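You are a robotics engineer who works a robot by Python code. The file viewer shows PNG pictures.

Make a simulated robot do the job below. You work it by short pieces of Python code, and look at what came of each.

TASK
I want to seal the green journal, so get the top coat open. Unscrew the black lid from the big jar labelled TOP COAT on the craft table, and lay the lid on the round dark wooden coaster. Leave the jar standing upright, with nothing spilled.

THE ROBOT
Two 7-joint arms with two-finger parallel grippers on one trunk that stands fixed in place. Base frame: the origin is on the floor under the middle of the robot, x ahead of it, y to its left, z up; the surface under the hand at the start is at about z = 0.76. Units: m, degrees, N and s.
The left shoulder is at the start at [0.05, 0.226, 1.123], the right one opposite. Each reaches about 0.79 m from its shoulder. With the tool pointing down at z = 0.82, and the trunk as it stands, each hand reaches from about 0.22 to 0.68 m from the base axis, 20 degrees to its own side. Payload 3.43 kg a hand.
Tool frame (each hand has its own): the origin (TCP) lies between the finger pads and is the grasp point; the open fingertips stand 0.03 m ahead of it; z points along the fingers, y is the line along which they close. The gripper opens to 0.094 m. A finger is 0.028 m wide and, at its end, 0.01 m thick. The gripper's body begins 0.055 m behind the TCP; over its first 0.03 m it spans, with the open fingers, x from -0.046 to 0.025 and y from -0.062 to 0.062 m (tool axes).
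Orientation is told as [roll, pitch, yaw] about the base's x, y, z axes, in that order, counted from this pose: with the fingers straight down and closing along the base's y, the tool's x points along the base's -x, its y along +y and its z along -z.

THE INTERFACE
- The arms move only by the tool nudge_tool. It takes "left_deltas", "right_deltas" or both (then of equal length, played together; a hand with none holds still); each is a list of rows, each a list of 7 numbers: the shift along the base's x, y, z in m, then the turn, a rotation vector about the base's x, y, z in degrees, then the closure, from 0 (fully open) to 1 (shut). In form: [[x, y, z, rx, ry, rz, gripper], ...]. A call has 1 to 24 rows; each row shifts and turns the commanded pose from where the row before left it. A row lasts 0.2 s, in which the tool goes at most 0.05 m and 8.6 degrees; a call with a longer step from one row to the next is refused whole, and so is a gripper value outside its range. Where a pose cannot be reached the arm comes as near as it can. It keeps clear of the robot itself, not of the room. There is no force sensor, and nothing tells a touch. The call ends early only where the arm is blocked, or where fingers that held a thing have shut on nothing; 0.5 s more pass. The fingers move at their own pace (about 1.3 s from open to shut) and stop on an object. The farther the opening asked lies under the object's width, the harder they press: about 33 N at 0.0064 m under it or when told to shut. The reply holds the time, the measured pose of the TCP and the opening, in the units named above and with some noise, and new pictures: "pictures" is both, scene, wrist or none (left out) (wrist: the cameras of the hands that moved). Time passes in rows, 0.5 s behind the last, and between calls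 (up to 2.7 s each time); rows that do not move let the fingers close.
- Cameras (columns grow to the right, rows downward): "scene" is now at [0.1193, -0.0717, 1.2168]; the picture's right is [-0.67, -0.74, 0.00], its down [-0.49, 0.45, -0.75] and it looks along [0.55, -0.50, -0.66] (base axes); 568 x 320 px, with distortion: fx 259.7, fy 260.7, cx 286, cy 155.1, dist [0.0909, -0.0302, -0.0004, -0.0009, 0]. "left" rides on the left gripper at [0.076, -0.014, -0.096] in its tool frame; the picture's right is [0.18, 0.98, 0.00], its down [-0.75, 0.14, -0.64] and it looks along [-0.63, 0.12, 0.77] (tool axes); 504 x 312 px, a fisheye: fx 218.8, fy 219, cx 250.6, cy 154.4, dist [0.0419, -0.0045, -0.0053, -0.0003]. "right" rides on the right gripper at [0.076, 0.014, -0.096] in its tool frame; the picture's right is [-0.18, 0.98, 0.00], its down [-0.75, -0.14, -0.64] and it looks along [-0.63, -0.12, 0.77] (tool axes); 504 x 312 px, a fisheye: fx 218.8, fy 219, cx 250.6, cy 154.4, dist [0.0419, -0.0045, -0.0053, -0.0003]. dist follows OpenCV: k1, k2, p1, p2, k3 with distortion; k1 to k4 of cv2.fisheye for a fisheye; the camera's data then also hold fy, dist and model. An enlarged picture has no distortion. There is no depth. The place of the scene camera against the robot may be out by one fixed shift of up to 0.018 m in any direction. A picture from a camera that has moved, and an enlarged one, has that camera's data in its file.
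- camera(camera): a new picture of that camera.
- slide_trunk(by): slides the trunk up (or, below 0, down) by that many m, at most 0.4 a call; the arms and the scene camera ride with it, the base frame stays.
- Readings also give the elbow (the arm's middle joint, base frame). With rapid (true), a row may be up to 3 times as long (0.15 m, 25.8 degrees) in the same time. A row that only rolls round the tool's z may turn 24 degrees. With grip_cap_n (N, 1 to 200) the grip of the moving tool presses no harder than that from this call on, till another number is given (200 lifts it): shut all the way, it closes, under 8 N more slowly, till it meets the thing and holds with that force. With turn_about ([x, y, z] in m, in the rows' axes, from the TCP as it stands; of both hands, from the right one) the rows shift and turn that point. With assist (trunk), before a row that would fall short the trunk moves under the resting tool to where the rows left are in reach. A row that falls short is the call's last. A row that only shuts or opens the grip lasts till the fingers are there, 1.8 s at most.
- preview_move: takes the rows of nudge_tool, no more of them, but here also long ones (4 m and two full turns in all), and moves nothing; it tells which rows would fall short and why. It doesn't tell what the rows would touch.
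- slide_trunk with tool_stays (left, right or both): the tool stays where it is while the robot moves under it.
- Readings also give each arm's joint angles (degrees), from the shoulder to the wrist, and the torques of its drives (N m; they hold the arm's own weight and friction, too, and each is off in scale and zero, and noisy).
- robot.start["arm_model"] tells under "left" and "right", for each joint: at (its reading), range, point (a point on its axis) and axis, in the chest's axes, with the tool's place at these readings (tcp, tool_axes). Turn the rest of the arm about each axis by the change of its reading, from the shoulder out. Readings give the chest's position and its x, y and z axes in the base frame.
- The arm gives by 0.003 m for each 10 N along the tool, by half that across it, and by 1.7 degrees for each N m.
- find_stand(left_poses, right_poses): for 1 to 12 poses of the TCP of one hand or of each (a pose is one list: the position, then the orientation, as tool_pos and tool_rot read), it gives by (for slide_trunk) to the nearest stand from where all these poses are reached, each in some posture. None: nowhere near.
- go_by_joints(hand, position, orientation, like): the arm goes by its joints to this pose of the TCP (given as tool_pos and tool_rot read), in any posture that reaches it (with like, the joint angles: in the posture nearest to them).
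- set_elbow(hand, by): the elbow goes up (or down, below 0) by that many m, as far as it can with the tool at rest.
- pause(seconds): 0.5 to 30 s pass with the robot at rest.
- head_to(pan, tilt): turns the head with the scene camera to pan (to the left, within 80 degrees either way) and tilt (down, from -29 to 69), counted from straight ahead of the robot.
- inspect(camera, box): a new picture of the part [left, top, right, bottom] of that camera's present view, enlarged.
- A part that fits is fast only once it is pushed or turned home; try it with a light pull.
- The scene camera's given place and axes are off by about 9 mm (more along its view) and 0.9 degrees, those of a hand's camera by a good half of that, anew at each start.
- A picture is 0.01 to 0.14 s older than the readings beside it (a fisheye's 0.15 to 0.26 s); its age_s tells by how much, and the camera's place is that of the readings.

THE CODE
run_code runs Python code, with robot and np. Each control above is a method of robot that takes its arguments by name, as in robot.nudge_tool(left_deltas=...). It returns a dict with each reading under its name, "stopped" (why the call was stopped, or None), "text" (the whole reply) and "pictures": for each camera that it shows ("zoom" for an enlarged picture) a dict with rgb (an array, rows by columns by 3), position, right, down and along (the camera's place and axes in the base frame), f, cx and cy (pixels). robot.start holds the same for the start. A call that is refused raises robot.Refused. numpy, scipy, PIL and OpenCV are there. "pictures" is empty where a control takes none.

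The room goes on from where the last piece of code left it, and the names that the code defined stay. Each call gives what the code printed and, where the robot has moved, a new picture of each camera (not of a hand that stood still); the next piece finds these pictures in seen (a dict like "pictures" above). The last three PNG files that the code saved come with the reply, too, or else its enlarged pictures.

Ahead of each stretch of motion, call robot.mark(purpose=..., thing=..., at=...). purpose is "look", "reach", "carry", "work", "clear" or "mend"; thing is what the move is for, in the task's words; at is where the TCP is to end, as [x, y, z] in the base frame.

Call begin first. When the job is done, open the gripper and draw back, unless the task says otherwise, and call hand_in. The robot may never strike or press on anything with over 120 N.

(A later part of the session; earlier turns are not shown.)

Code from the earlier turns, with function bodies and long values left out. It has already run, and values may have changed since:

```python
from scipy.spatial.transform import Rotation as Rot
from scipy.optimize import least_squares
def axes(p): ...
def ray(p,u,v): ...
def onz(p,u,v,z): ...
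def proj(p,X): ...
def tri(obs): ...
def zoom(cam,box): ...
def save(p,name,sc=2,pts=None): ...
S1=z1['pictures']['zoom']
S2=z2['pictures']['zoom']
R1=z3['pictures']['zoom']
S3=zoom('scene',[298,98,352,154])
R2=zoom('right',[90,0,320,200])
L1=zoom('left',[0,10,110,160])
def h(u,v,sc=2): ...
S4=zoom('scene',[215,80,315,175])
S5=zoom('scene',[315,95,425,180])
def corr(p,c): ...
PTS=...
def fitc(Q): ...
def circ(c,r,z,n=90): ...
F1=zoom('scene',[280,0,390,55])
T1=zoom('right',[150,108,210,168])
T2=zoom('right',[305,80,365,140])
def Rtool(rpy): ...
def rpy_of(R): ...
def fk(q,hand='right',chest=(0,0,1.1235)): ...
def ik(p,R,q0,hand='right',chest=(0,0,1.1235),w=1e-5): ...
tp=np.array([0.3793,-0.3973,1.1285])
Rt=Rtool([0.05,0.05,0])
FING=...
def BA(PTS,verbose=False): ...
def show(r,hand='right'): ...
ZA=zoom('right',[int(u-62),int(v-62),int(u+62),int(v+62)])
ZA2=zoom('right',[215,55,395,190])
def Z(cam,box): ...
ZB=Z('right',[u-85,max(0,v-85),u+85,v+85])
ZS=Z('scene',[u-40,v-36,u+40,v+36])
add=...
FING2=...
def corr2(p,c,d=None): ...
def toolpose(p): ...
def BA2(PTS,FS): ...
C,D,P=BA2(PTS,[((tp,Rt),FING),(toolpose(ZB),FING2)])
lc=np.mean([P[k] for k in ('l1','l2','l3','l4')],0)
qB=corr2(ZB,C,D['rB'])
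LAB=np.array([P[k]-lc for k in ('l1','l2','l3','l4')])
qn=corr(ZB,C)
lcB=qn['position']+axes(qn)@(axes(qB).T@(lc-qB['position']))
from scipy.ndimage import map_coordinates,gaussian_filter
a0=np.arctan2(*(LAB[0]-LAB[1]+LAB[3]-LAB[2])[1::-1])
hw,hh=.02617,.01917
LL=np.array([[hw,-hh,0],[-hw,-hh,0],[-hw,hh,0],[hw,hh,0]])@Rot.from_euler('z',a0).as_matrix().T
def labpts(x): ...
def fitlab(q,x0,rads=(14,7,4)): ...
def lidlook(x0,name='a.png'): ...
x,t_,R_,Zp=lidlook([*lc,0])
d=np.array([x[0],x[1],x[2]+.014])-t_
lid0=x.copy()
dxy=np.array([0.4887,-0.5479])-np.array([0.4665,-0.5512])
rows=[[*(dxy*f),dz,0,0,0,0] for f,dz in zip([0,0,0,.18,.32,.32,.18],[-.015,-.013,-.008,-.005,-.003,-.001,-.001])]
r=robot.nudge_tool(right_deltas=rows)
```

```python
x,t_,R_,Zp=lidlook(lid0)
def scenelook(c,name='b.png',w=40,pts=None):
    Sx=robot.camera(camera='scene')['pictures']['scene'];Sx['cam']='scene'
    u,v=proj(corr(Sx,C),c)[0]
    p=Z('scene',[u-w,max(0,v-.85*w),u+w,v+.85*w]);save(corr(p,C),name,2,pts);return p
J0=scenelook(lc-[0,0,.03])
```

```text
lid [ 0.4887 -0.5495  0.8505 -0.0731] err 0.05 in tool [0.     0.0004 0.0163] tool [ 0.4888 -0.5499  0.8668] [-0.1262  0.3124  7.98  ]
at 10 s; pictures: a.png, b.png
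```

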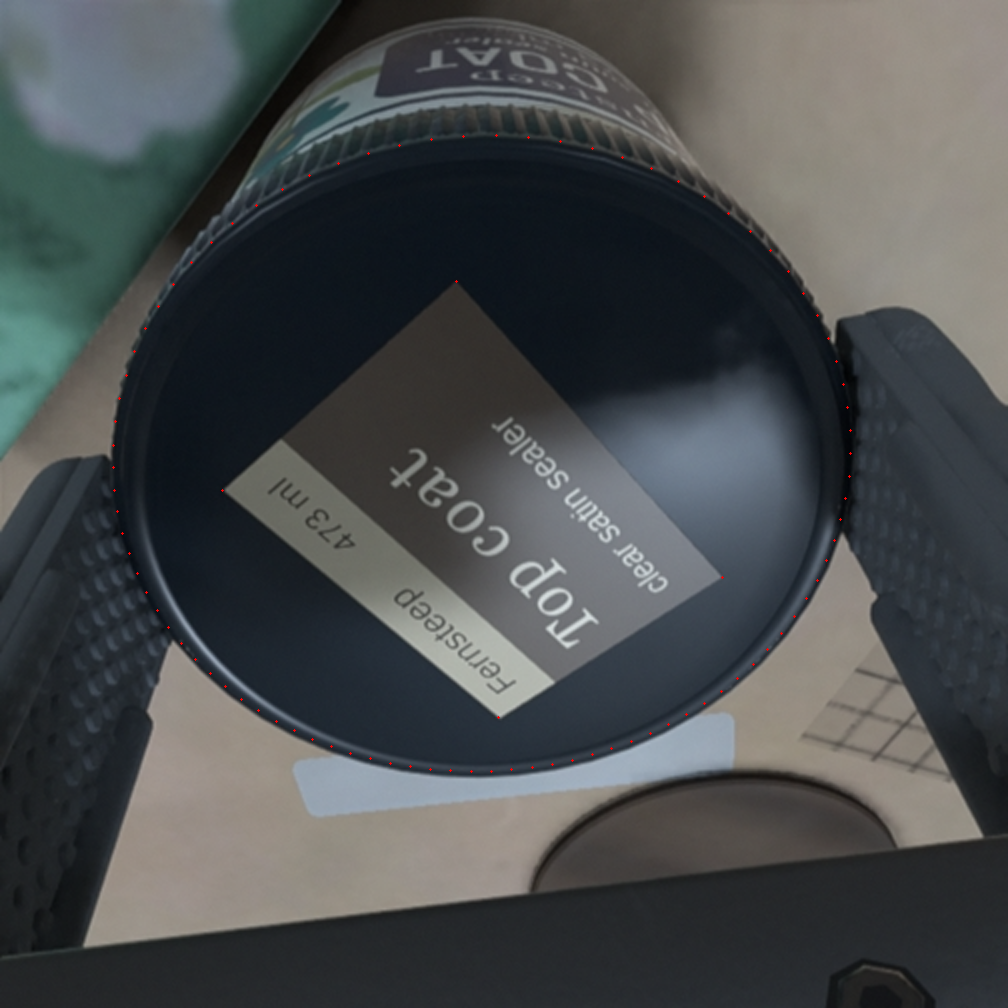

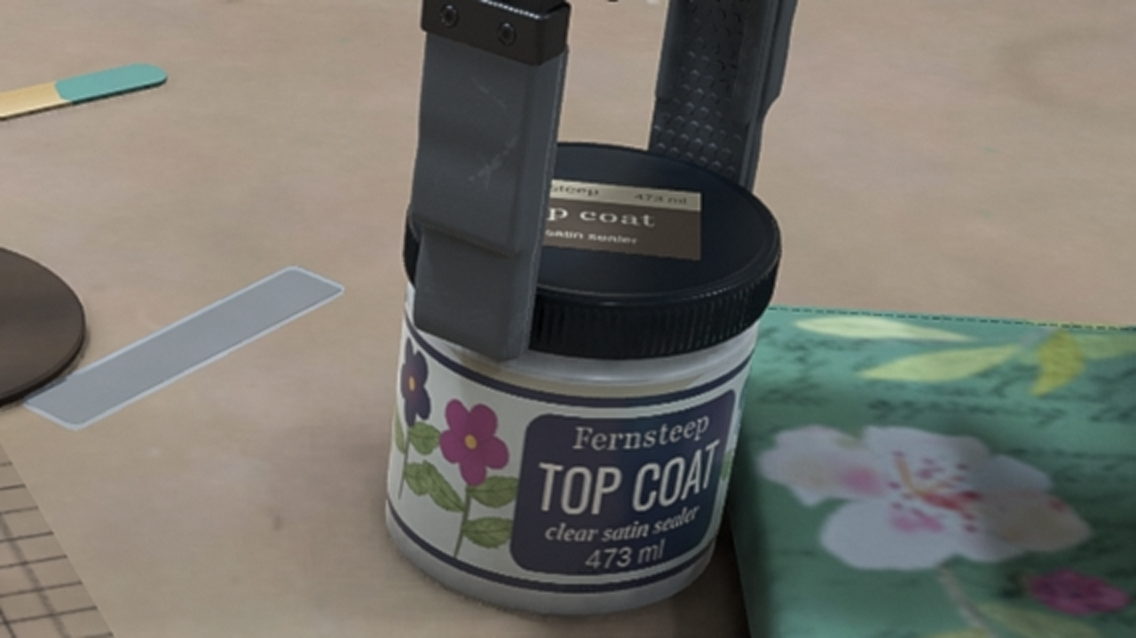

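```python
lid1=x.copy();r_free=r
robot.mark(purpose='work',thing='black lid of the TOP COAT jar',at=[0.4885,-0.549,0.865])
r=robot.nudge_tool(right_deltas=[[0,0,0,0,0,0,1]]+[[0,0,-.003,0,0,0,1]]*3);show(r)
def wrench(r,ref):
    q=r['right_joint angles'];p,R,pts,ax=fk(q)
    J=np.array([np.r_[np.cross(a,p-o),a] for a,o in zip(ax,pts)])
    dt=np.array(r['right_joint torques'])-np.array(ref['right_joint torques'])
    return np.linalg.lstsq(J[:,[0,1,2,5]],dt,rcond=None)[0].round(2),np.linalg.lstsq(J,dt,rcond=None)[0].round(2)
print(wrench(r,r_free))
```

```text
t 11.7 stopped None pos [0.4881, -0.5492, 0.8642] rot [-0.1, 0.2, 8.1] open 0.0914 
 q [84.6, 63.0, -72.7, 55.7, -99.3, 99.1, 163.5] 
 tau [3.88, -2.26, 1.52, 0.37, 0.76, -0.29, 0.03] elbow [0.2073, -0.4861, 1.0085] chest [-0.0019, 0.0018, 1.0202]
(array([  1.28,   3.06, -17.23,  -0.05]), array([  0.24,   3.1 , -18.09,   0.31,  -0.43,   0.06]))
at 12 s; pictures: scene
```

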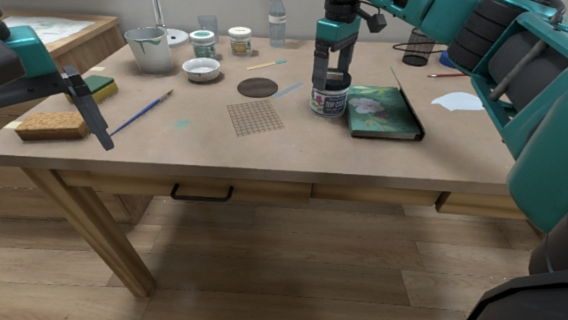

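```python
x,t_,R_,Zp=lidlook(lid1)
J1=scenelook(lc-[0,0,.03])
```

```text
lid [ 0.489  -0.5495  0.8498 -0.0183] err 0.05 in tool [ 0.0008 -0.0002  0.0163] tool [ 0.4899 -0.5491  0.8661] [-0.2249  0.2584  8.044 ]
at 12 s; pictures: a.png, b.png
```

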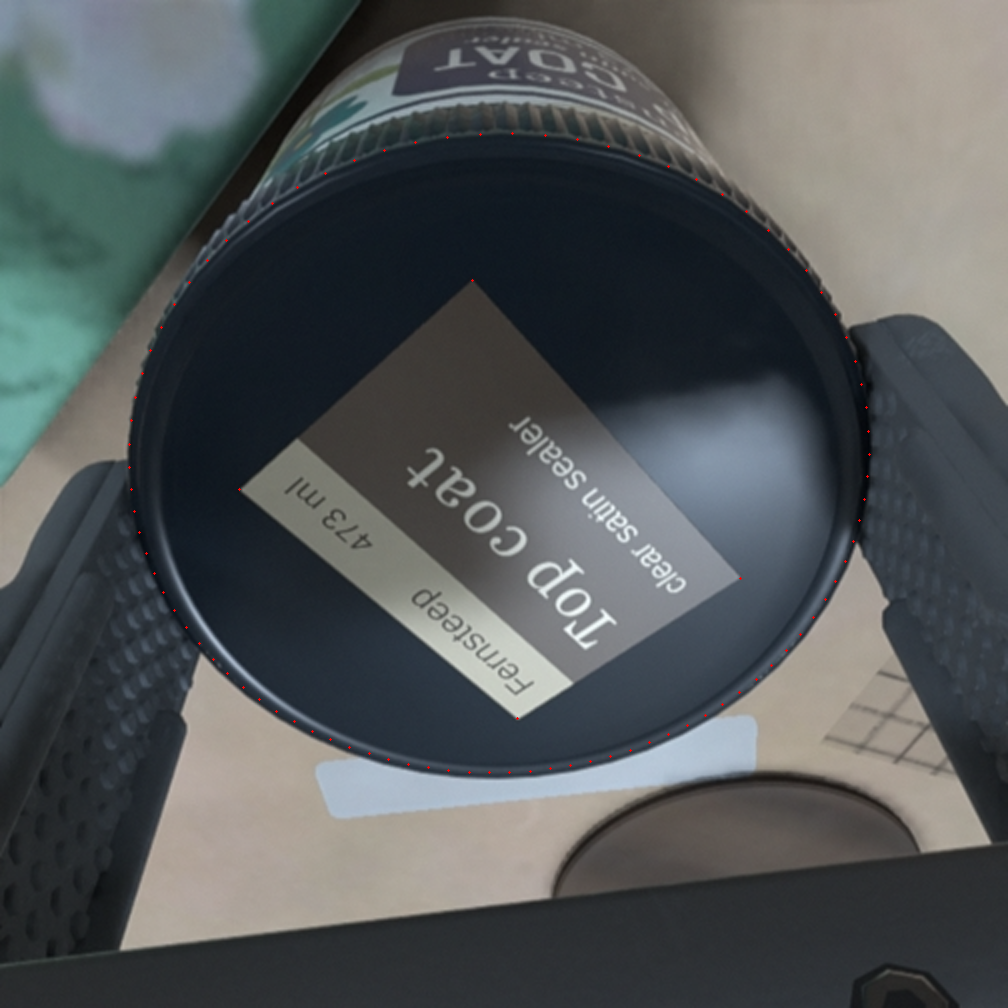

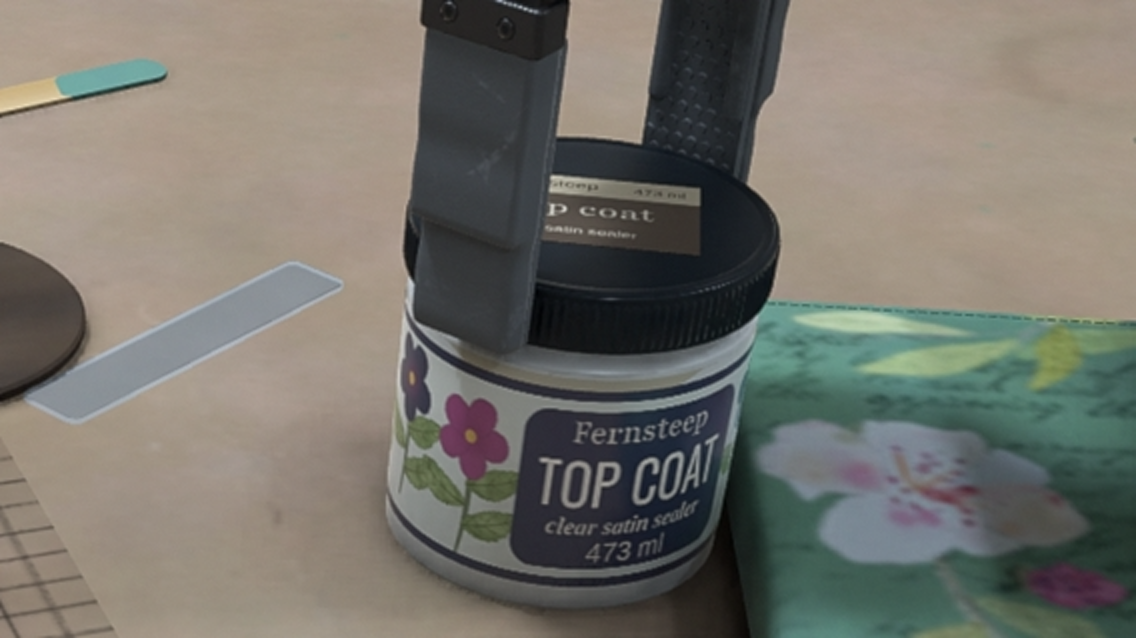

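```python
press=.009+.008;turn=15
r=robot.nudge_tool(right_deltas=[[0,0,-.004,0,0,0,1]]*2+[[0,0,0,0,0,5,1]]*3);show(r);print(wrench(r,r_free))
```

```text
t 13.0 stopped None pos [0.4885, -0.5451, 0.8656] rot [-0.3, -1.2, 21.7] open 0.0914 
 q [84.0, 63.6, -72.2, 56.8, -98.7, 97.9, 150.5] 
 tau [-2.33, -1.33, -3.14, -0.31, -0.12, 0.3, -0.52] elbow [0.201, -0.4887, 1.0061] chest [-0.0018, 0.002, 1.0203]
(array([ -1.54,  -0.02, -30.87,   0.75]), array([ -3.32,   1.44, -31.16,  -0.38,  -0.4 ,   0.61]))
at 13 s; pictures: scene, right
```

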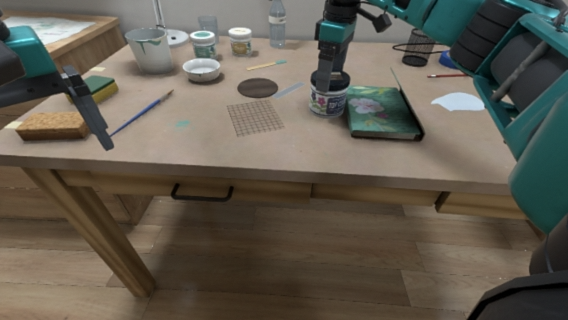

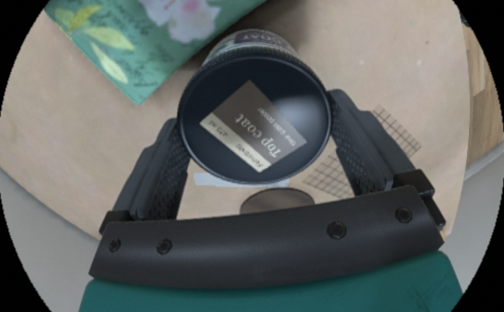

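```python
x,t_,R_,Zp=lidlook([*lid1[:3],r['right_tool_rot'][2]-8.1])
J2=scenelook(lc-[0,0,.03])
```

```text
lid [ 0.4888 -0.5471  0.8493 13.491 ] err 0.17 in tool [ 0.0007 -0.0002  0.0162] tool [ 0.4891 -0.5466  0.8655] [-0.265  -1.0446 21.7068]
at 13 s; pictures: a.png, b.png
```

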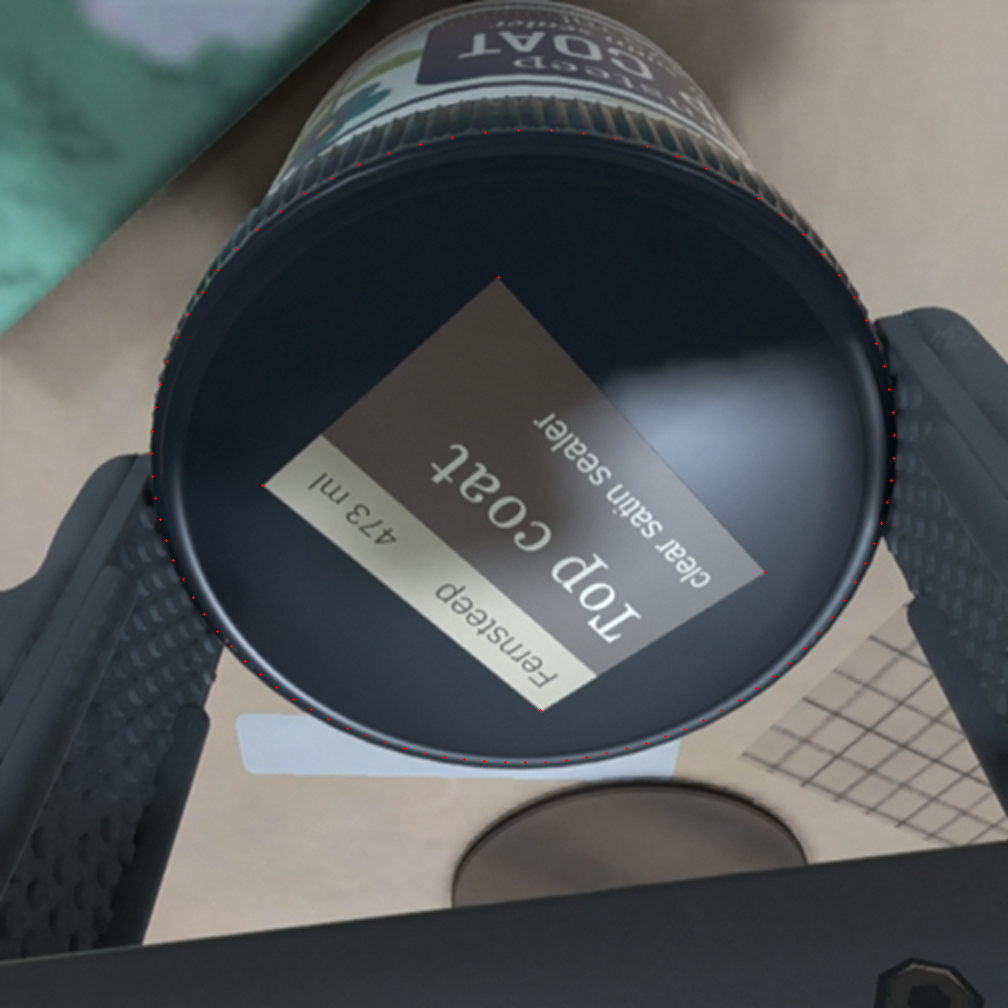

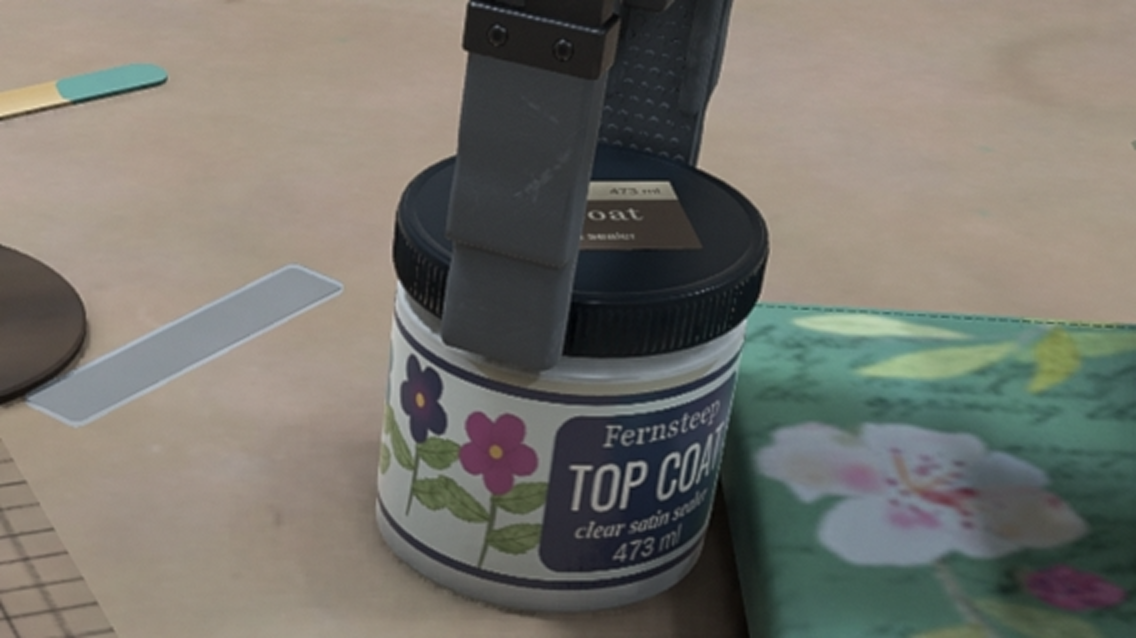

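```python
r_last=r
qL=np.array(r['left_joint angles']);pL=np.array([0.4718,-0.0313,0.926]);RL=Rtool([0,0,0]);print(r['left_tool_pos'],r['left_tool_rot'],qL)
CH=(0,0,1.019)
def Rside(head,pitch):
    hd,pt=np.radians([head,pitch]);z=np.array([np.cos(hd)*np.cos(pt),np.sin(hd)*np.cos(pt),-np.sin(pt)]);y=np.array([np.sin(hd),-np.cos(hd),0]);return np.stack([np.cross(y,z),y,z],1)
def ease(n,k=3):
    w=np.minimum(np.minimum(np.arange(1,n+1),np.arange(n,0,-1))/k,1.);return np.cumsum(w)/w.sum()
def mkrows(poses,g):
    out=[]
    for i,((a,A),(b,B)) in enumerate(zip(poses[:-1],poses[1:])):
        out.append([*map(float,b-a),*map(float,Rot.from_matrix(B@A.T).as_rotvec(degrees=True)),float(g[i] if np.ndim(g) else g)])
    return out
def line(a,A,b,B,ts):
    rv=Rot.from_matrix(B@A.T).as_rotvec();return [(a+(b-a)*t,Rot.from_rotvec(rv*t).as_matrix()@A) for t in np.r_[0,ts]]
for M in ([.47,-.31,.85],[.48,-.29,.85],[.46,-.32,.87]):
  for head in (-55,-72,-86,-100):
    ps=line(pL,RL,np.array(M),Rside(head,5),ease(19,2));q=qL.copy();me=0;mx=0
    for p_,R2_ in ps[1:]:
        qn_,e=ik(p_,R2_,q,'left',CH,w=5e-5);mx=max(mx,np.abs(qn_-q).max());q=qn_;me=max(me,e)
    print(M,head,q.round(0),round(me,4),round(mx),fk(q,'left',CH)[2][3].round(2),robot.preview_move(left_deltas=mkrows(ps,0))['text'][:200])
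```

```text
[0.4703, -0.03, 0.9261] [-0.1, -0.1, 0.0] [  89.9    3.2  -71.2   73.5   84.4 -107.9   69.4]
[0.47, -0.31, 0.85] -55 [ 32. -23. -49.  70.  19. -21. 172.] 0.0146 10 [0.21 0.09 0.79] every row is in reach
[0.47, -0.31, 0.85] -72 [ 42. -19. -53.  63.  63. -23. 141.] 0.0 6 [0.25 0.11 0.82] every row is in reach
[0.47, -0.31, 0.85] -86 [ 48. -21. -48.  51.  94. -37. 110.] 0.0 5 [0.27 0.1  0.84] every row is in reach
[0.47, -0.31, 0.85] -100 [ 68. -23. -78.  27. 153. -49.  83.] 0.0012 21 [0.3  0.09 0.92] every row is in reach
[0.48, -0.29, 0.85] -55 [ 30. -23. -46.  72.  16. -24. 172.] 0.0042 10 [0.2  0.09 0.79] every row is in reach
[0.48, -0.29, 0.85] -72 [ 42. -16. -52.  66.  66. -24. 140.] 0.0 6 [0.25 0.13 0.81] every row is in reach
[0.48, -0.29, 0.85] -86 [ 48. -18. -48.  54.  95. -39. 111.] 0.0 5 [0.27 0.12 0.84] every row is in reach
[0.48, -0.29, 0.85] -100 [ 61. -23. -51.  30. 120. -56.  90.] 0.0001 8 [0.29 0.09 0.9 ] every row is in reach
[0.46, -0.32, 0.87] -55 [ 33. -23. -50.  72.  21. -23. 172.] 0.0234 11 [0.21 0.09 0.8 ] every row is in reach
[0.46, -0.32, 0.87] -72 [ 43. -21. -53.  66.  55. -25. 149.] 0.0 7 [0.25 0.1  0.82] every row is in reach
[0.46, -0.32, 0.87] -86 [ 49. -21. -50.  54.  91. -36. 117.] 0.0 6 [0.27 0.1  0.85] every row is in reach
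[0.46, -0.32, 0.87] -100 [ 66. -23. -69.  33. 140. -47.  90.] 0.0003 16 [0.3  0.09 0.92] every row is in reach
at 13 s; pictures: scene
```

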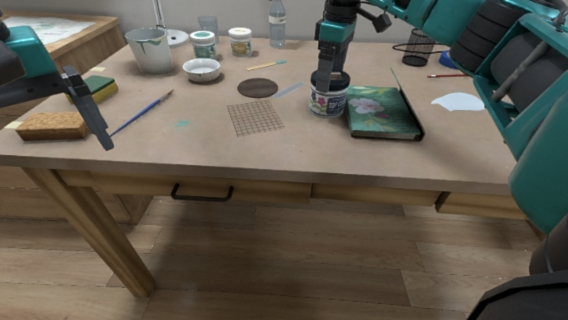

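```python
M=np.array([.48,-.315,.85]);RM=Rside(-88,0);zM=RM[:,2]
N=20
Lrows=mkrows(line(pL,RL,M,RM,ease(N,2)),0)
print(np.abs(np.linalg.norm(np.array(Lrows)[:,3:6],axis=1)).max())
grip_p=np.array([.4885,-.5495,.865])
cmdR=grip_p-[0,0,press]
Jm=M+zM*.008;pre=Jm+zM*.085
zs=np.r_[cmdR[2],.856,.864,.872,.882,.892,.901,.908,.913,.917,.919,.920,np.full(N-11,.920)]
fs=np.r_[0,0,0,0,ease(N-3,5)]
psR=[(np.r_[cmdR[:2]+(pre[:2]-cmdR[:2])*f,z],Rtool([0,0,23-15*f])) for f,z in zip(fs,zs)]
Rrows=mkrows(psR,1)
ex=[[*(-zM*.085),0,0,0,1],[0,0,0,0,0,45,1],[0,0,0,0,0,45,1]]
print(robot.preview_move(left_deltas=Lrows+[[0]*7]*3,right_deltas=Rrows+ex)['text'])
```

```text
6.376912663321238
right hand would fall short: row 13, 14, 15, 16, 17, 18, 19, 20, 21, 22 (row 13: joint 7 at its end (1 is at the shoulder); short by 0.008 m and 1.0 degrees; another posture of the arm reaches the last pose; with assist the robot looks for a place from which the rows are in reach)
at 13 s; pictures: scene
```

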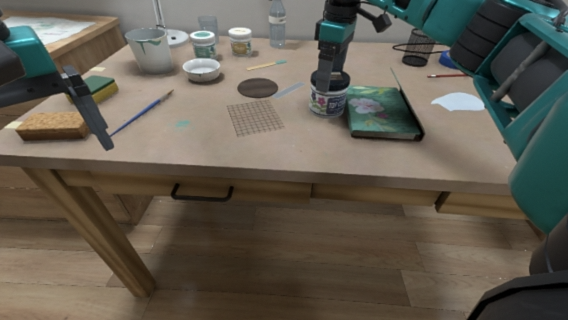

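```python
psR=[(np.r_[cmdR[:2]+(pre[:2]-cmdR[:2])*f,z],Rtool([0,0,23+32*f])) for f,z in zip(fs,zs)]
Rrows=mkrows(psR,1)
q=np.array(r_last['right_joint angles'])
for p_,R2_ in psR[1:]+[(np.r_[Jm[:2],.92],Rtool([0,0,55]))]:
    q,e=ik(p_,R2_,q,'right',CH,w=5e-5)
print(q.round(0),e,fk(q,'right',CH)[2][3])
print(robot.preview_move(left_deltas=Lrows+[[0]*7]*3,right_deltas=Rrows+ex)['text'])
```

```text
[ 88.  55. -71.  90. -91. 108. 159.] 1.7774635835599317e-05 [ 0.2382 -0.4649  1.0198]
every row is in reach
at 13 s; pictures: scene
```

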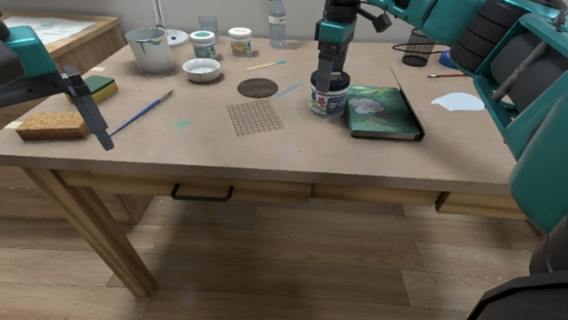

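```python
robot.mark(purpose='carry',thing='TOP COAT jar',at=[float(Jm[0]),float(Jm[1]),.92])
r=robot.nudge_tool(left_deltas=Lrows,right_deltas=Rrows);show(r);show(r,'left')
cmdR,cmdRR=psR[-1]
```

```text
t 16.2 stopped stopped in row 10 (right hand): the held thing left the tool; the commanded pose is now the measured one pos [0.4853, -0.4974, 0.9171] rot [0.1, -0.1, 34.4] open 0.025 
 q [89.5, 63.3, -70.7, 66.5, -97.9, 107.1, 147.5] 
 tau [11.79, -0.82, 5.17, 0.12, -0.01, 0.03, 0.0] elbow [0.2029, -0.4911, 1.0248] chest [-0.0006, -0.0001, 1.0186]
t 16.2 stopped stopped in row 10 (right hand): the held thing left the tool; the commanded pose is now the measured one pos [0.4749, -0.1692, 0.8883] rot [-26.3, 39.9, 26.4] open 0.094 
 q [84.0, -4.5, -77.4, 51.5, 118.6, -74.3, 87.2] 
 tau [15.75, -2.36, 5.61, 1.05, 0.81, 0.13, -0.08] elbow [0.3523, 0.1817, 0.9937] chest [-0.0006, -0.0001, 1.0186]
at 16 s; pictures: scene, right, left
```

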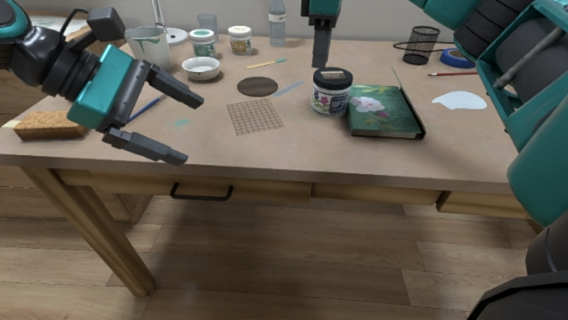

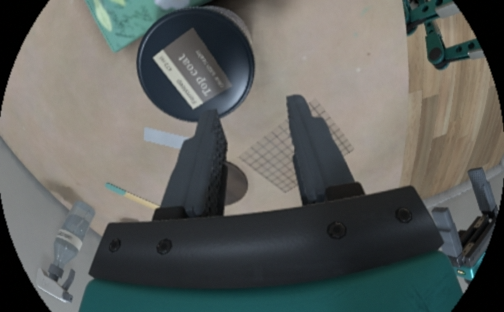

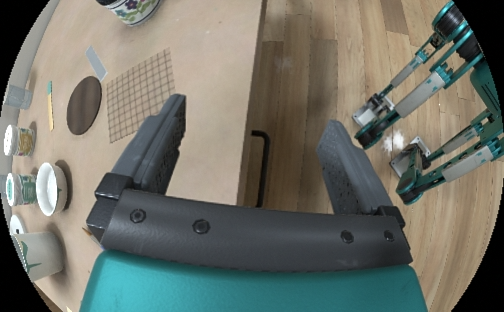

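```python
x,t_,R_,Zp=lidlook([*(np.array(r['right_tool_pos'])-[0,0,.015]),r['right_tool_rot'][2]-8.2])
ZL=Z('left',[150,15,370,215]);save(corr(ZL,C),'c.png',2,np.r_[circ(x,.046,x[2]-.016),circ(x,.045,x[2]-.03),circ(x,.045,x[2]-.08)])
J3=scenelook(x[:3]+[0,.03,-.03],w=65)
```

```text
lid [ 0.4864 -0.4976  0.9016 25.0653] err 1.94 in tool [-0.0006  0.001   0.0173] tool [ 0.4865 -0.4987  0.9189] [ 0.0524  0.0322 34.395 ]
at 16 s; pictures: a.png, c.png, b.png
```

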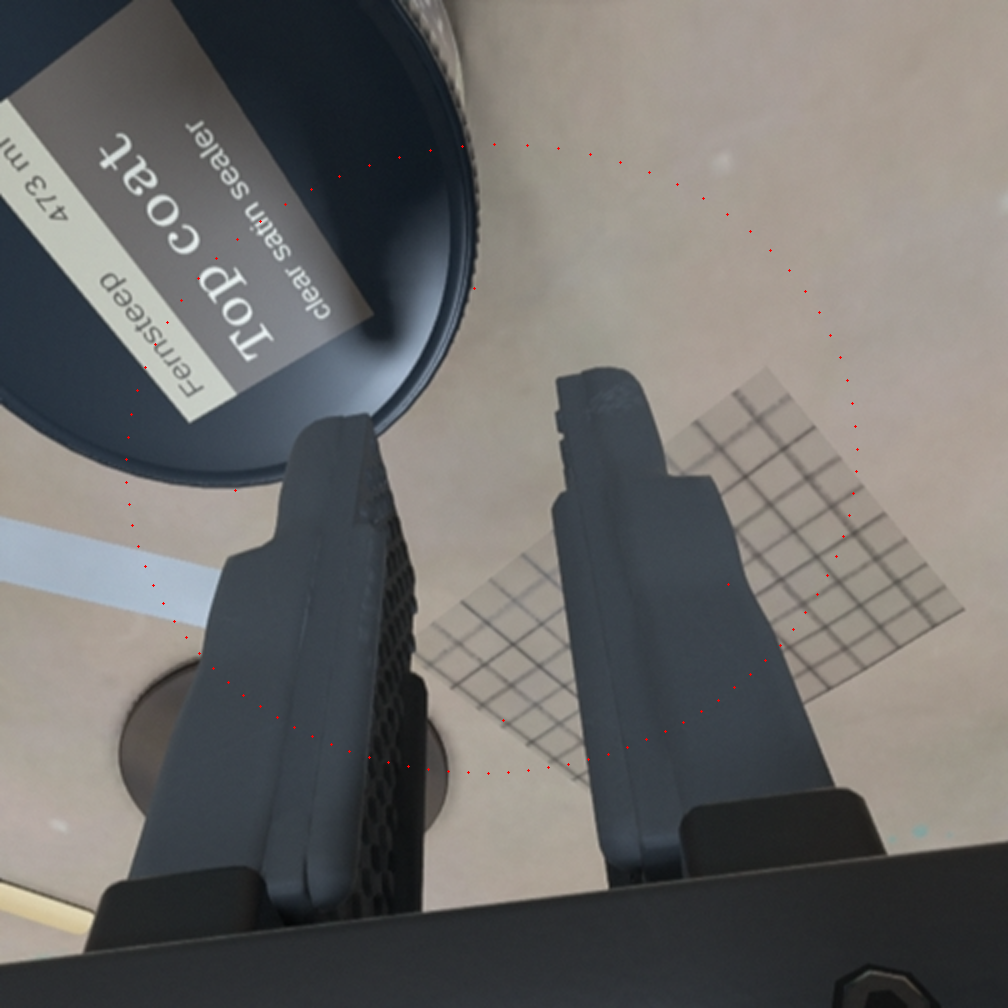

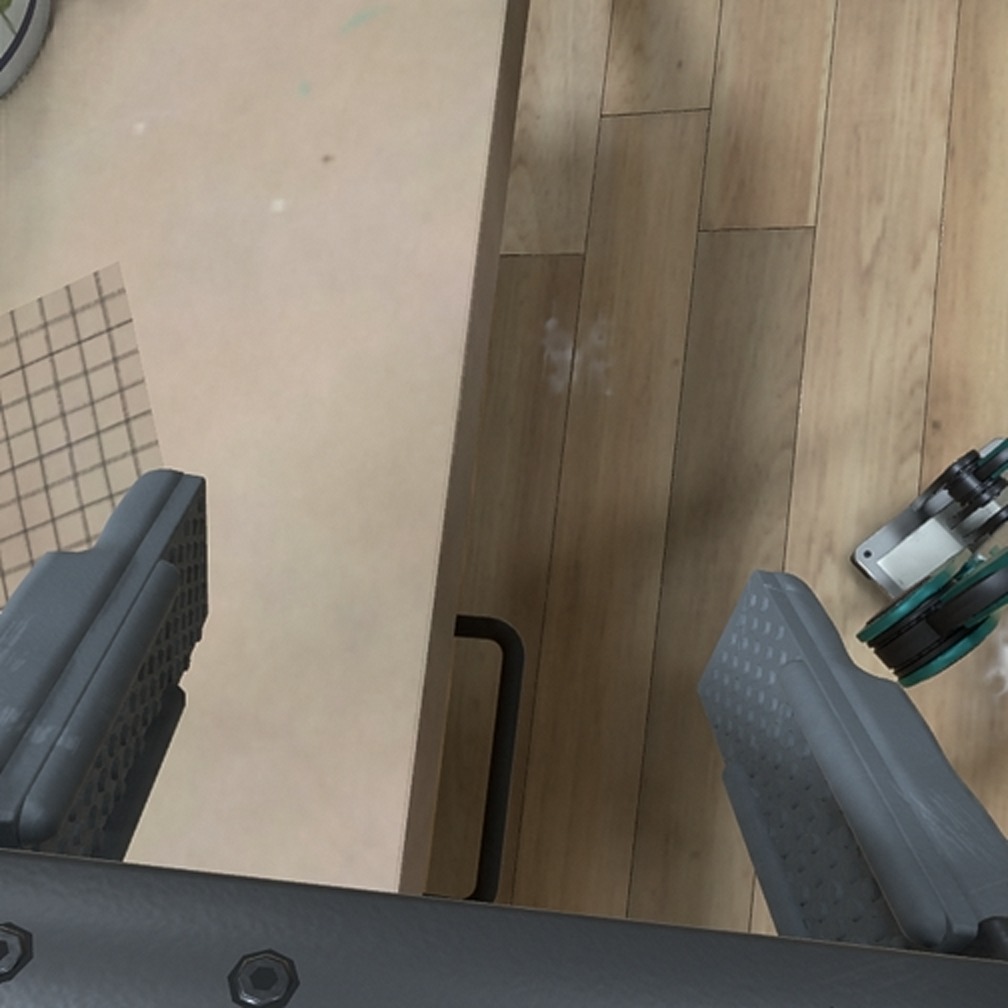

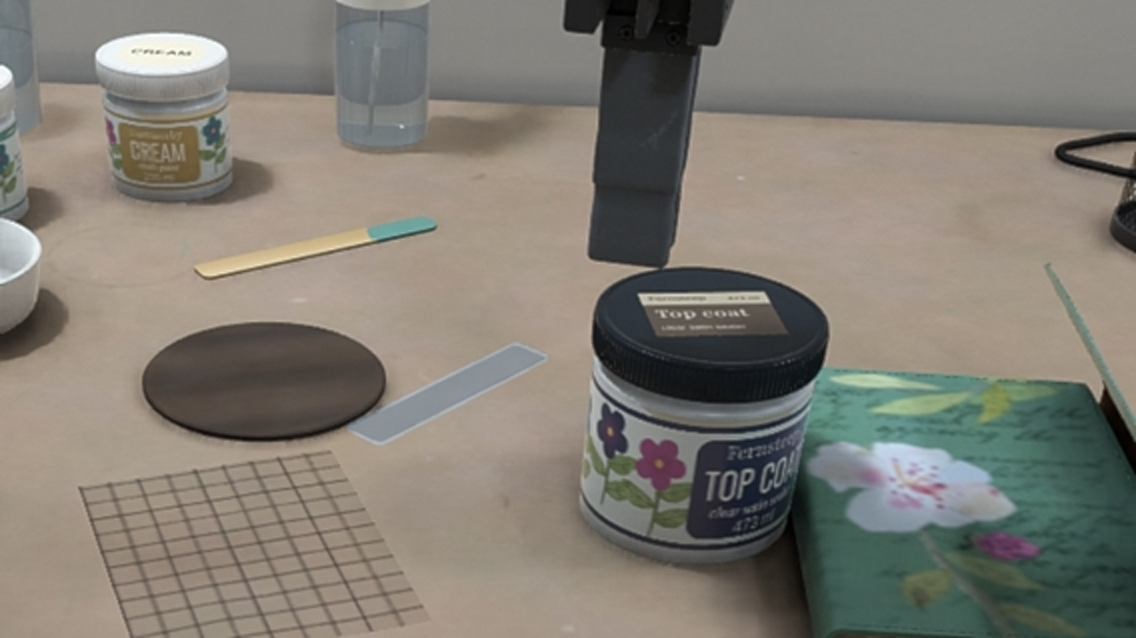

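```python
r_slip=r;print(r['text'])
Zq=Z('right',[120,0,270,135]);q_=corr(Zq,C)
c1=onz(corr(Zp,C),*h(191,423),.85);c4=onz(corr(Zp,C),*h(375,314),.85);print(c1,c4)
yaw=np.degrees(np.arctan2(*(c4-c1)[1::-1])-np.arctan2(*(LL[3]-LL[0])[1::-1]))
cen=c1-Rot.from_euler('z',yaw,degrees=True).apply(LL[0])
x,e=fitlab(q_,[*cen,yaw]);print(x,e)
save(q_,'a.png',2,np.r_[circ(x,.046,x[2]-.002),labpts(x)])
Fz=Z('right',[250,85,370,205]);save(Fz,'b.png')
J4=scenelook(x[:3]-[0,0,.04],'c.png',w=34)
```

```text
time: 16.2
left_tool_pos: [0.4749, -0.1692, 0.8883]
left_tool_rot: [-26.3, 39.9, 26.4]
left_opening: 0.094
left_joint angles: [84.0, -4.5, -77.4, 51.5, 118.6, -74.3, 87.2]
left_joint torques: [15.75, -2.36, 5.61, 1.05, 0.81, 0.13, -0.08]
left_elbow: [0.3523, 0.1817, 0.9937]
right_tool_pos: [0.4853, -0.4974, 0.9171]
right_tool_rot: [0.1, -0.1, 34.4]
right_opening: 0.025
right_joint angles: [89.5, 63.3, -70.7, 66.5, -97.9, 107.1, 147.5]
right_joint torques: [11.79, -0.82, 5.17, 0.12, -0.01, 0.03, 0.0]
right_elbow: [0.2029, -0.4911, 1.0248]
left joints allow a turn about the tool's z of: [260.0, -90.0]
right joints allow a turn about the tool's z of: [20.0, -320.0]
trunk travel left (down, up): [-0.045, 0.221]
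chest position: [-0.0006, -0.0001, 1.0186]
chest axes: [[1.0, 0.0, 0.0001], [0.0, 1.0, -0.0001], [-0.0001, 0.0001, 1.0]]
head pan, tilt: [-42.1, 41.6]
stopped in row 10 (right hand): the held thing left the tool; the commanded pose is now the measured one
[ 0.5159 -0.5397  0.85  ] [ 0.485 -0.517  0.85 ]
[ 0.4848 -0.5495  0.8502 14.4396] 0.01043771951087848
at 16 s; pictures: a.png, b.png, c.png
```

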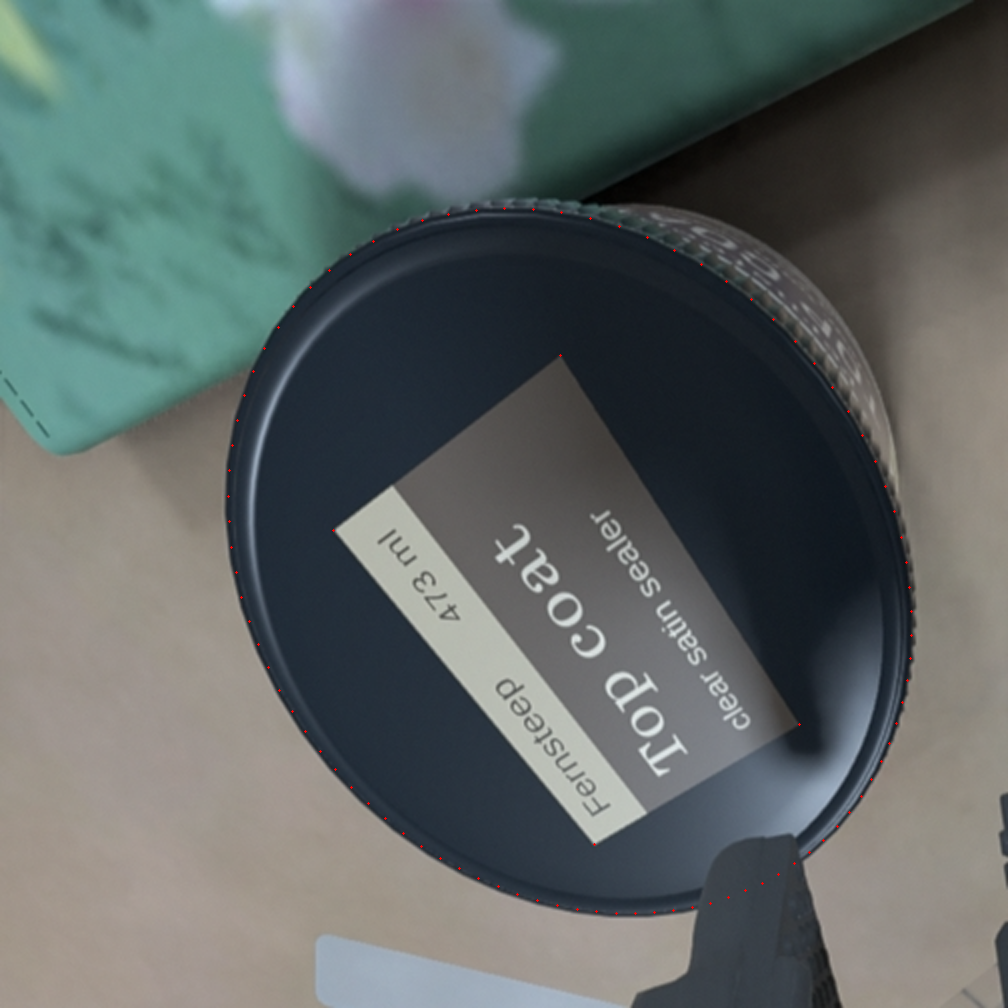

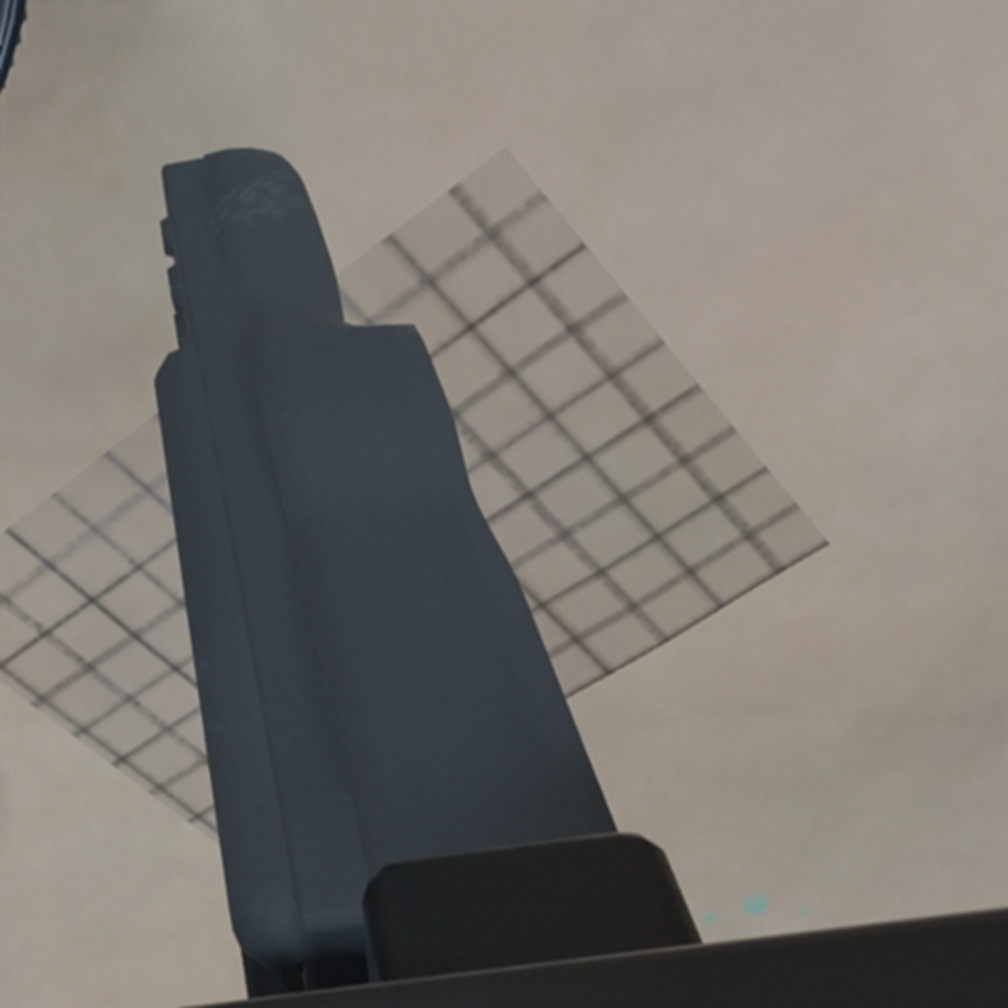

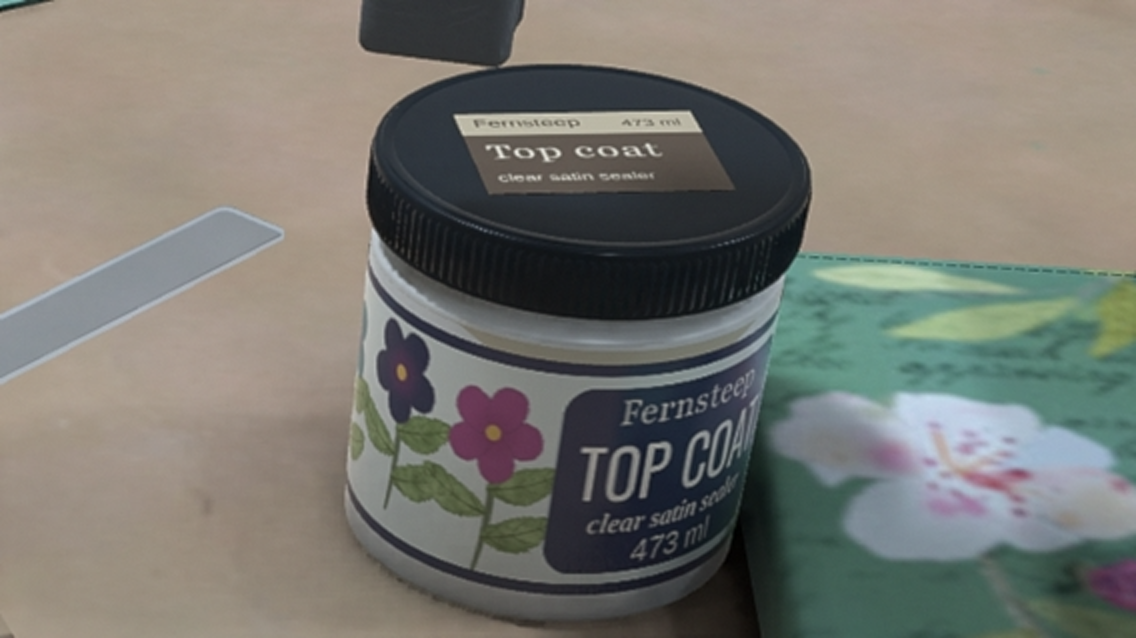

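```python
lid2=x.copy()
def ontool(p,u,v,xx=.0137):
    t_,R_=toolpose(p);q=corr(p,C);o=(q['position']-t_)@R_;d=ray(q,*h(u,v))@R_;return o+d*(xx-o[0])/d[0]
for n,a in dict(tip=(162,166),nub=(161,222),base=(180,348),rail0=(155,380),rail1=(197,670),rail2=(233,930),out=(300,180),step=(415,326)).items(): print(n,ontool(Fz,*a))
print('other tip',ontool(Zq,795,834),ontool(Zp,370,413),ontool(Zp,556,378))
for q in ([89.6,66.9,-71.9,61.1,-99.1,105.5,164.8],[84.8,63.3,-72.8,56.2,-99.2,99.3,163.7],[84.6,63.0,-72.7,55.7,-99.3,99.1,163.5],[84.0,63.6,-72.2,56.8,-98.7,97.9,150.5]): print(fk(q,'right',CH)[0])
print('leaf',onz(corr(J0,C),*h(795,322),.783),onz(corr(J2,C),*h(793,320),.783),onz(corr(J4,C),*h(812,272),.783))
print('tape',onz(corr(J0,C),*h(345,289),.761),onz(corr(J2,C),*h(343,287),.761),onz(corr(J4,C),*h(286,233),.761))
# widths of lid and body from the side
q=corr(J4,C)
def tang(u,v):
    d=ray(q,*h(u,v));o=q['position'];n=np.array([-d[1],d[0]]);n/=np.linalg.norm(n);t=((lid2[:2]-o[:2])@d[:2])/(d[:2]@d[:2]);return round(float((lid2[:2]-o[:2])@n),4),round(float(o[2]+t*d[2]),4)
for a in [(368,185),(811,200),(358,350),(773,350),(346,490),(745,490)]: print(a,tang(*a))
```

```text
tip [0.0137 0.0122 0.0297]
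nub [0.0137 0.0114 0.0206]
base [0.0137 0.0112 0.0031]
rail0 [ 0.0137  0.0093 -0.0002]
rail1 [ 0.0137  0.0092 -0.0275]
rail2 [ 0.0137  0.0092 -0.044 ]
out [0.0137 0.022  0.0233]
step [0.0137 0.026  0.0009]
other tip [ 0.0137 -0.012   0.0293] [ 0.0137 -0.0121  0.0295] [0.0137 0.0122 0.0297]
[ 0.466  -0.5525  0.9092]
[ 0.4877 -0.5498  0.8641]
[ 0.489  -0.55    0.8625]
[ 0.4908 -0.548   0.8613]
leaf [ 0.4955 -0.6584  0.783 ] [ 0.4953 -0.6582  0.783 ] [ 0.4954 -0.6578  0.783 ]
tape [ 0.6242 -0.6043  0.761 ] [ 0.6244 -0.6037  0.761 ] [ 0.6242 -0.6044  0.761 ]
(368, 185) (-0.0473, 0.8387)
(811, 200) (0.0457, 0.8457)
(358, 350) (-0.0461, 0.7995)
(773, 350) (0.0441, 0.8106)
(346, 490) (-0.0458, 0.7635)
(745, 490) (0.0441, 0.7757)
at 16 s; pictures: none, as the robot has not moved
```

```python
for a in [(503,10),(452,450),(399,888)]: 
    e_=onz(corr(ZL,C),*h(*a),.761);print('edge',e_,e_[0]-e_[1])
pL=np.array(r['left_tool_pos'])+[.0007,-.0007,0];RL=Rtool(r['left_tool_rot']);qL=np.array(r['left_joint angles'])
for Jm in ([.44,-.365],[.435,-.38],[.43,-.395]):
  for head in (-72,-80,-88):
    RM=Rside(head,18);M=np.r_[Jm,.797]-RM[:,2]*.013
    ps=line(pL,RL,M,RM,ease(13,2));q=qL.copy();me=0;mx=0
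    for p_,R2_ in ps[1:]:
        qn_,e=ik(p_,R2_,q,'left',CH,w=5e-5);mx=max(mx,np.abs(qn_-q).max());q=qn_;me=max(me,e)
    print(Jm,head,q.round(0),round(me,4),round(mx),fk(q,'left',CH)[2][3].round(2),robot.preview_move(left_deltas=mkrows(ps,0))['text'][:170])
```

```text
edge [ 0.3365 -0.3724  0.761 ] 0.7089396114573845
edge [ 0.4447 -0.2625  0.761 ] 0.7071757388244435
edge [ 0.5453 -0.1613  0.761 ] 0.7065713352204386
[0.44, -0.365] -72 [  79.  -23. -112.   56.  164.    8.  110.] 0.0023 30 [0.32 0.09 0.96] every row is in reach
[0.44, -0.365] -80 [ 68. -21. -94.  50. 109. -11. 141.] 0.0 6 [0.31 0.1  0.92] every row is in reach
[0.44, -0.365] -88 [ 66. -23. -88.  42. 130. -23. 112.] 0.0025 13 [0.3  0.09 0.91] every row is in reach
[0.435, -0.38] -72 [  75.  -23. -108.   55.  164.    8.  104.] 0.0128 51 [0.31 0.09 0.94] left hand would fall short: row 12 (row 12: joint 2 at its end (1 is at the shoulder); short by 0.014 m and 4.0 degrees; no clear posture reaches the last pose from here;
[0.435, -0.38] -80 [ 66. -23. -90.  49.  98. -12. 147.] 0.006 11 [0.3  0.09 0.91] left hand would fall short: row 13 (row 13: joint 2 at its end (1 is at the shoulder); short by 0.004 m and 1.0 degrees; no clear posture reaches the last pose from here;
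[0.435, -0.38] -88 [ 67. -23. -90.  45. 129. -19. 115.] 0.0129 12 [0.3  0.09 0.91] left hand would fall short: row 12, 13 (row 12: joint 2 at its end (1 is at the shoulder); short by 0.009 m and 2.0 degrees; no clear posture reaches the last pose from h
[0.43, -0.395] -72 [ 57. -23. -80.  53.  60. -15. 172.] 0.023 23 [0.28 0.09 0.87] left hand would fall short: row 12, 13 (row 12: joint 2, 7 at its end (1 is at the shoulder); short by 0.019 m and 6.0 degrees; no clear posture reaches the last pose fro
[0.43, -0.395] -80 [ 65. -23. -90.  51.  88. -11. 157.] 0.0181 15 [0.3  0.09 0.9 ] left hand would fall short: row 12, 13 (row 12: joint 2 at its end (1 is at the shoulder); short by 0.012 m and 3.0 degrees; no clear posture reaches the last pose from h
[0.43, -0.395] -88 [ 66. -23. -90.  47. 123. -17. 121.] 0.0239 13 [0.3  0.09 0.91] left hand would fall short: row 11, 12, 13 (row 11: joint 2 at its end (1 is at the shoulder); short by 0.008 m and 2.0 degrees; no clear posture reaches the last pose fr
at 16 s; pictures: scene, right
```

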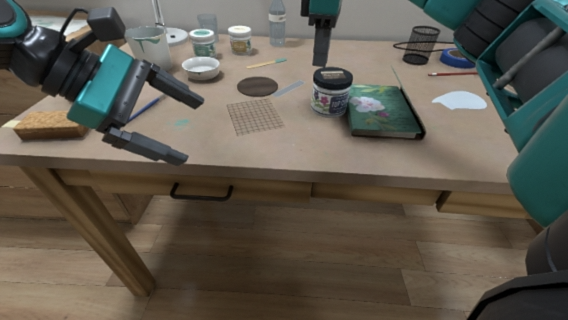

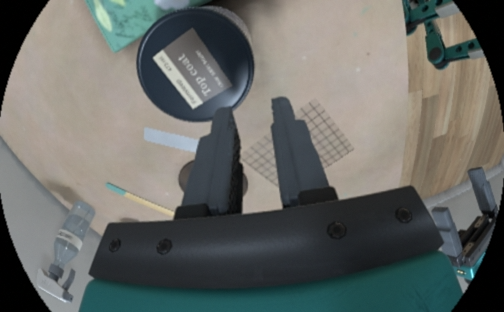

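```python
Jm=np.array([.468,-.345,.805]);RM=Rside(-83,17);zM=RM[:,2];M=Jm-zM*.013
N=14
psL=line(pL,RL,M,RM,ease(N,2))
# turn a little ahead of the descent so that the gripper's body stays well over the table
psL=[(p_+[0,0,.02*np.sin(np.pi*t)],R2_) for (p_,R2_),t in zip(psL,np.r_[0,ease(N,2)])]
box=np.array([[a,b,c] for a in(-.046,.025) for b in(-.066,.066) for c in(-.055,-.12)]+[[a,b,.03] for a in(-.014,.014) for b in(-.058,.058)])
print('lowest',min((box@R2_.T+p_)[:,2].min() for p_,R2_ in psL))
pR=np.array([.4858,-.498,.918]);ex_=Rtool([0,0,9])[:,0]
preR=np.r_[lid2[:2]+[-.0005,.0005],.902]+ex_*.022
psR=line(pR,Rtool([0,0,34.4]),preR,Rtool([0,0,9]),ease(N,3))
Lrows=mkrows(psL,0);Rrows=mkrows(psR,0)
pv=robot.preview_move(left_deltas=Lrows,right_deltas=Rrows)['text'];print(pv)
if 'every row' in pv:
    robot.mark(purpose='mend',thing='black lid of the TOP COAT jar',at=[float(lid2[0]),float(lid2[1]),.86])
    r=robot.nudge_tool(left_deltas=Lrows,right_deltas=Rrows);show(r);show(r,'left')
```

```text
lowest 0.7808912571468465
every row is in reach
t 19.6 stopped None pos [0.463, -0.5519, 0.9019] rot [0.2, -0.1, 9.3] open 0.0943 
 q [87.2, 67.9, -69.9, 62.6, -99.1, 104.8, 164.1] 
 tau [10.34, 0.42, 5.11, 0.54, 0.03, 0.09, -0.04] elbow [0.1805, -0.4984, 1.0186] chest [-0.0005, -0.0002, 1.0188]
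t 19.6 stopped None pos [0.4666, -0.3308, 0.8092] rot [-0.3, 72.7, 97.2] open 0.094 
 q [64.0, -19.5, -80.7, 46.0, 113.1, -21.9, 123.4] 
 tau [13.52, -5.49, 3.81, 3.79, 0.39, 0.33, -0.09] elbow [0.3042, 0.1041, 0.8979] chest [-0.0005, -0.0002, 1.0188]
at 20 s; pictures: scene, right, left
```

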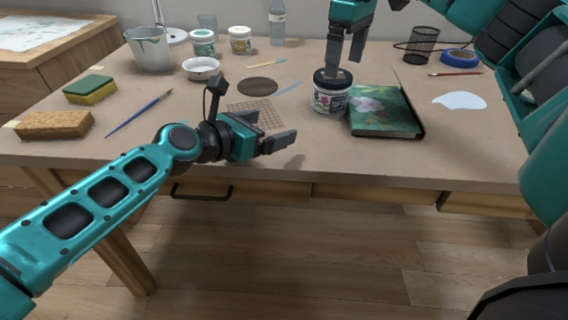

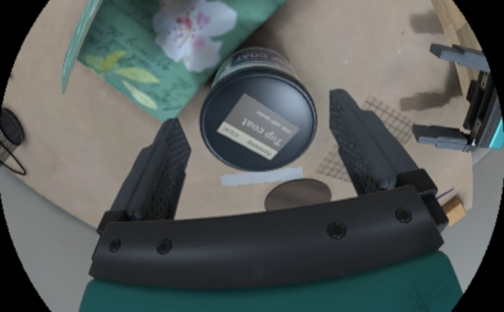

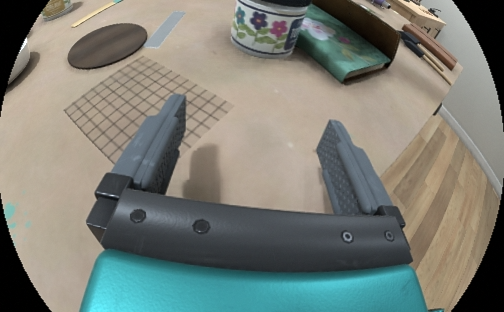

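```python
x,t_,R_,Zp=lidlook(lid2);print(preR,M,rpy_of(RM))
J5=scenelook(M+[0,.04,0],w=75)
```

```text
lid [ 0.4858 -0.5499  0.8503 14.5568] err 0.07 in tool [-0.0216 -0.0006  0.0525] tool [ 0.4644 -0.5528  0.9028] [0.0792 0.027  9.2199]
[ 0.4626 -0.5525  0.902 ] [ 0.4665 -0.3327  0.8088] [ 0. 73. 97.]
at 20 s; pictures: a.png, b.png
```

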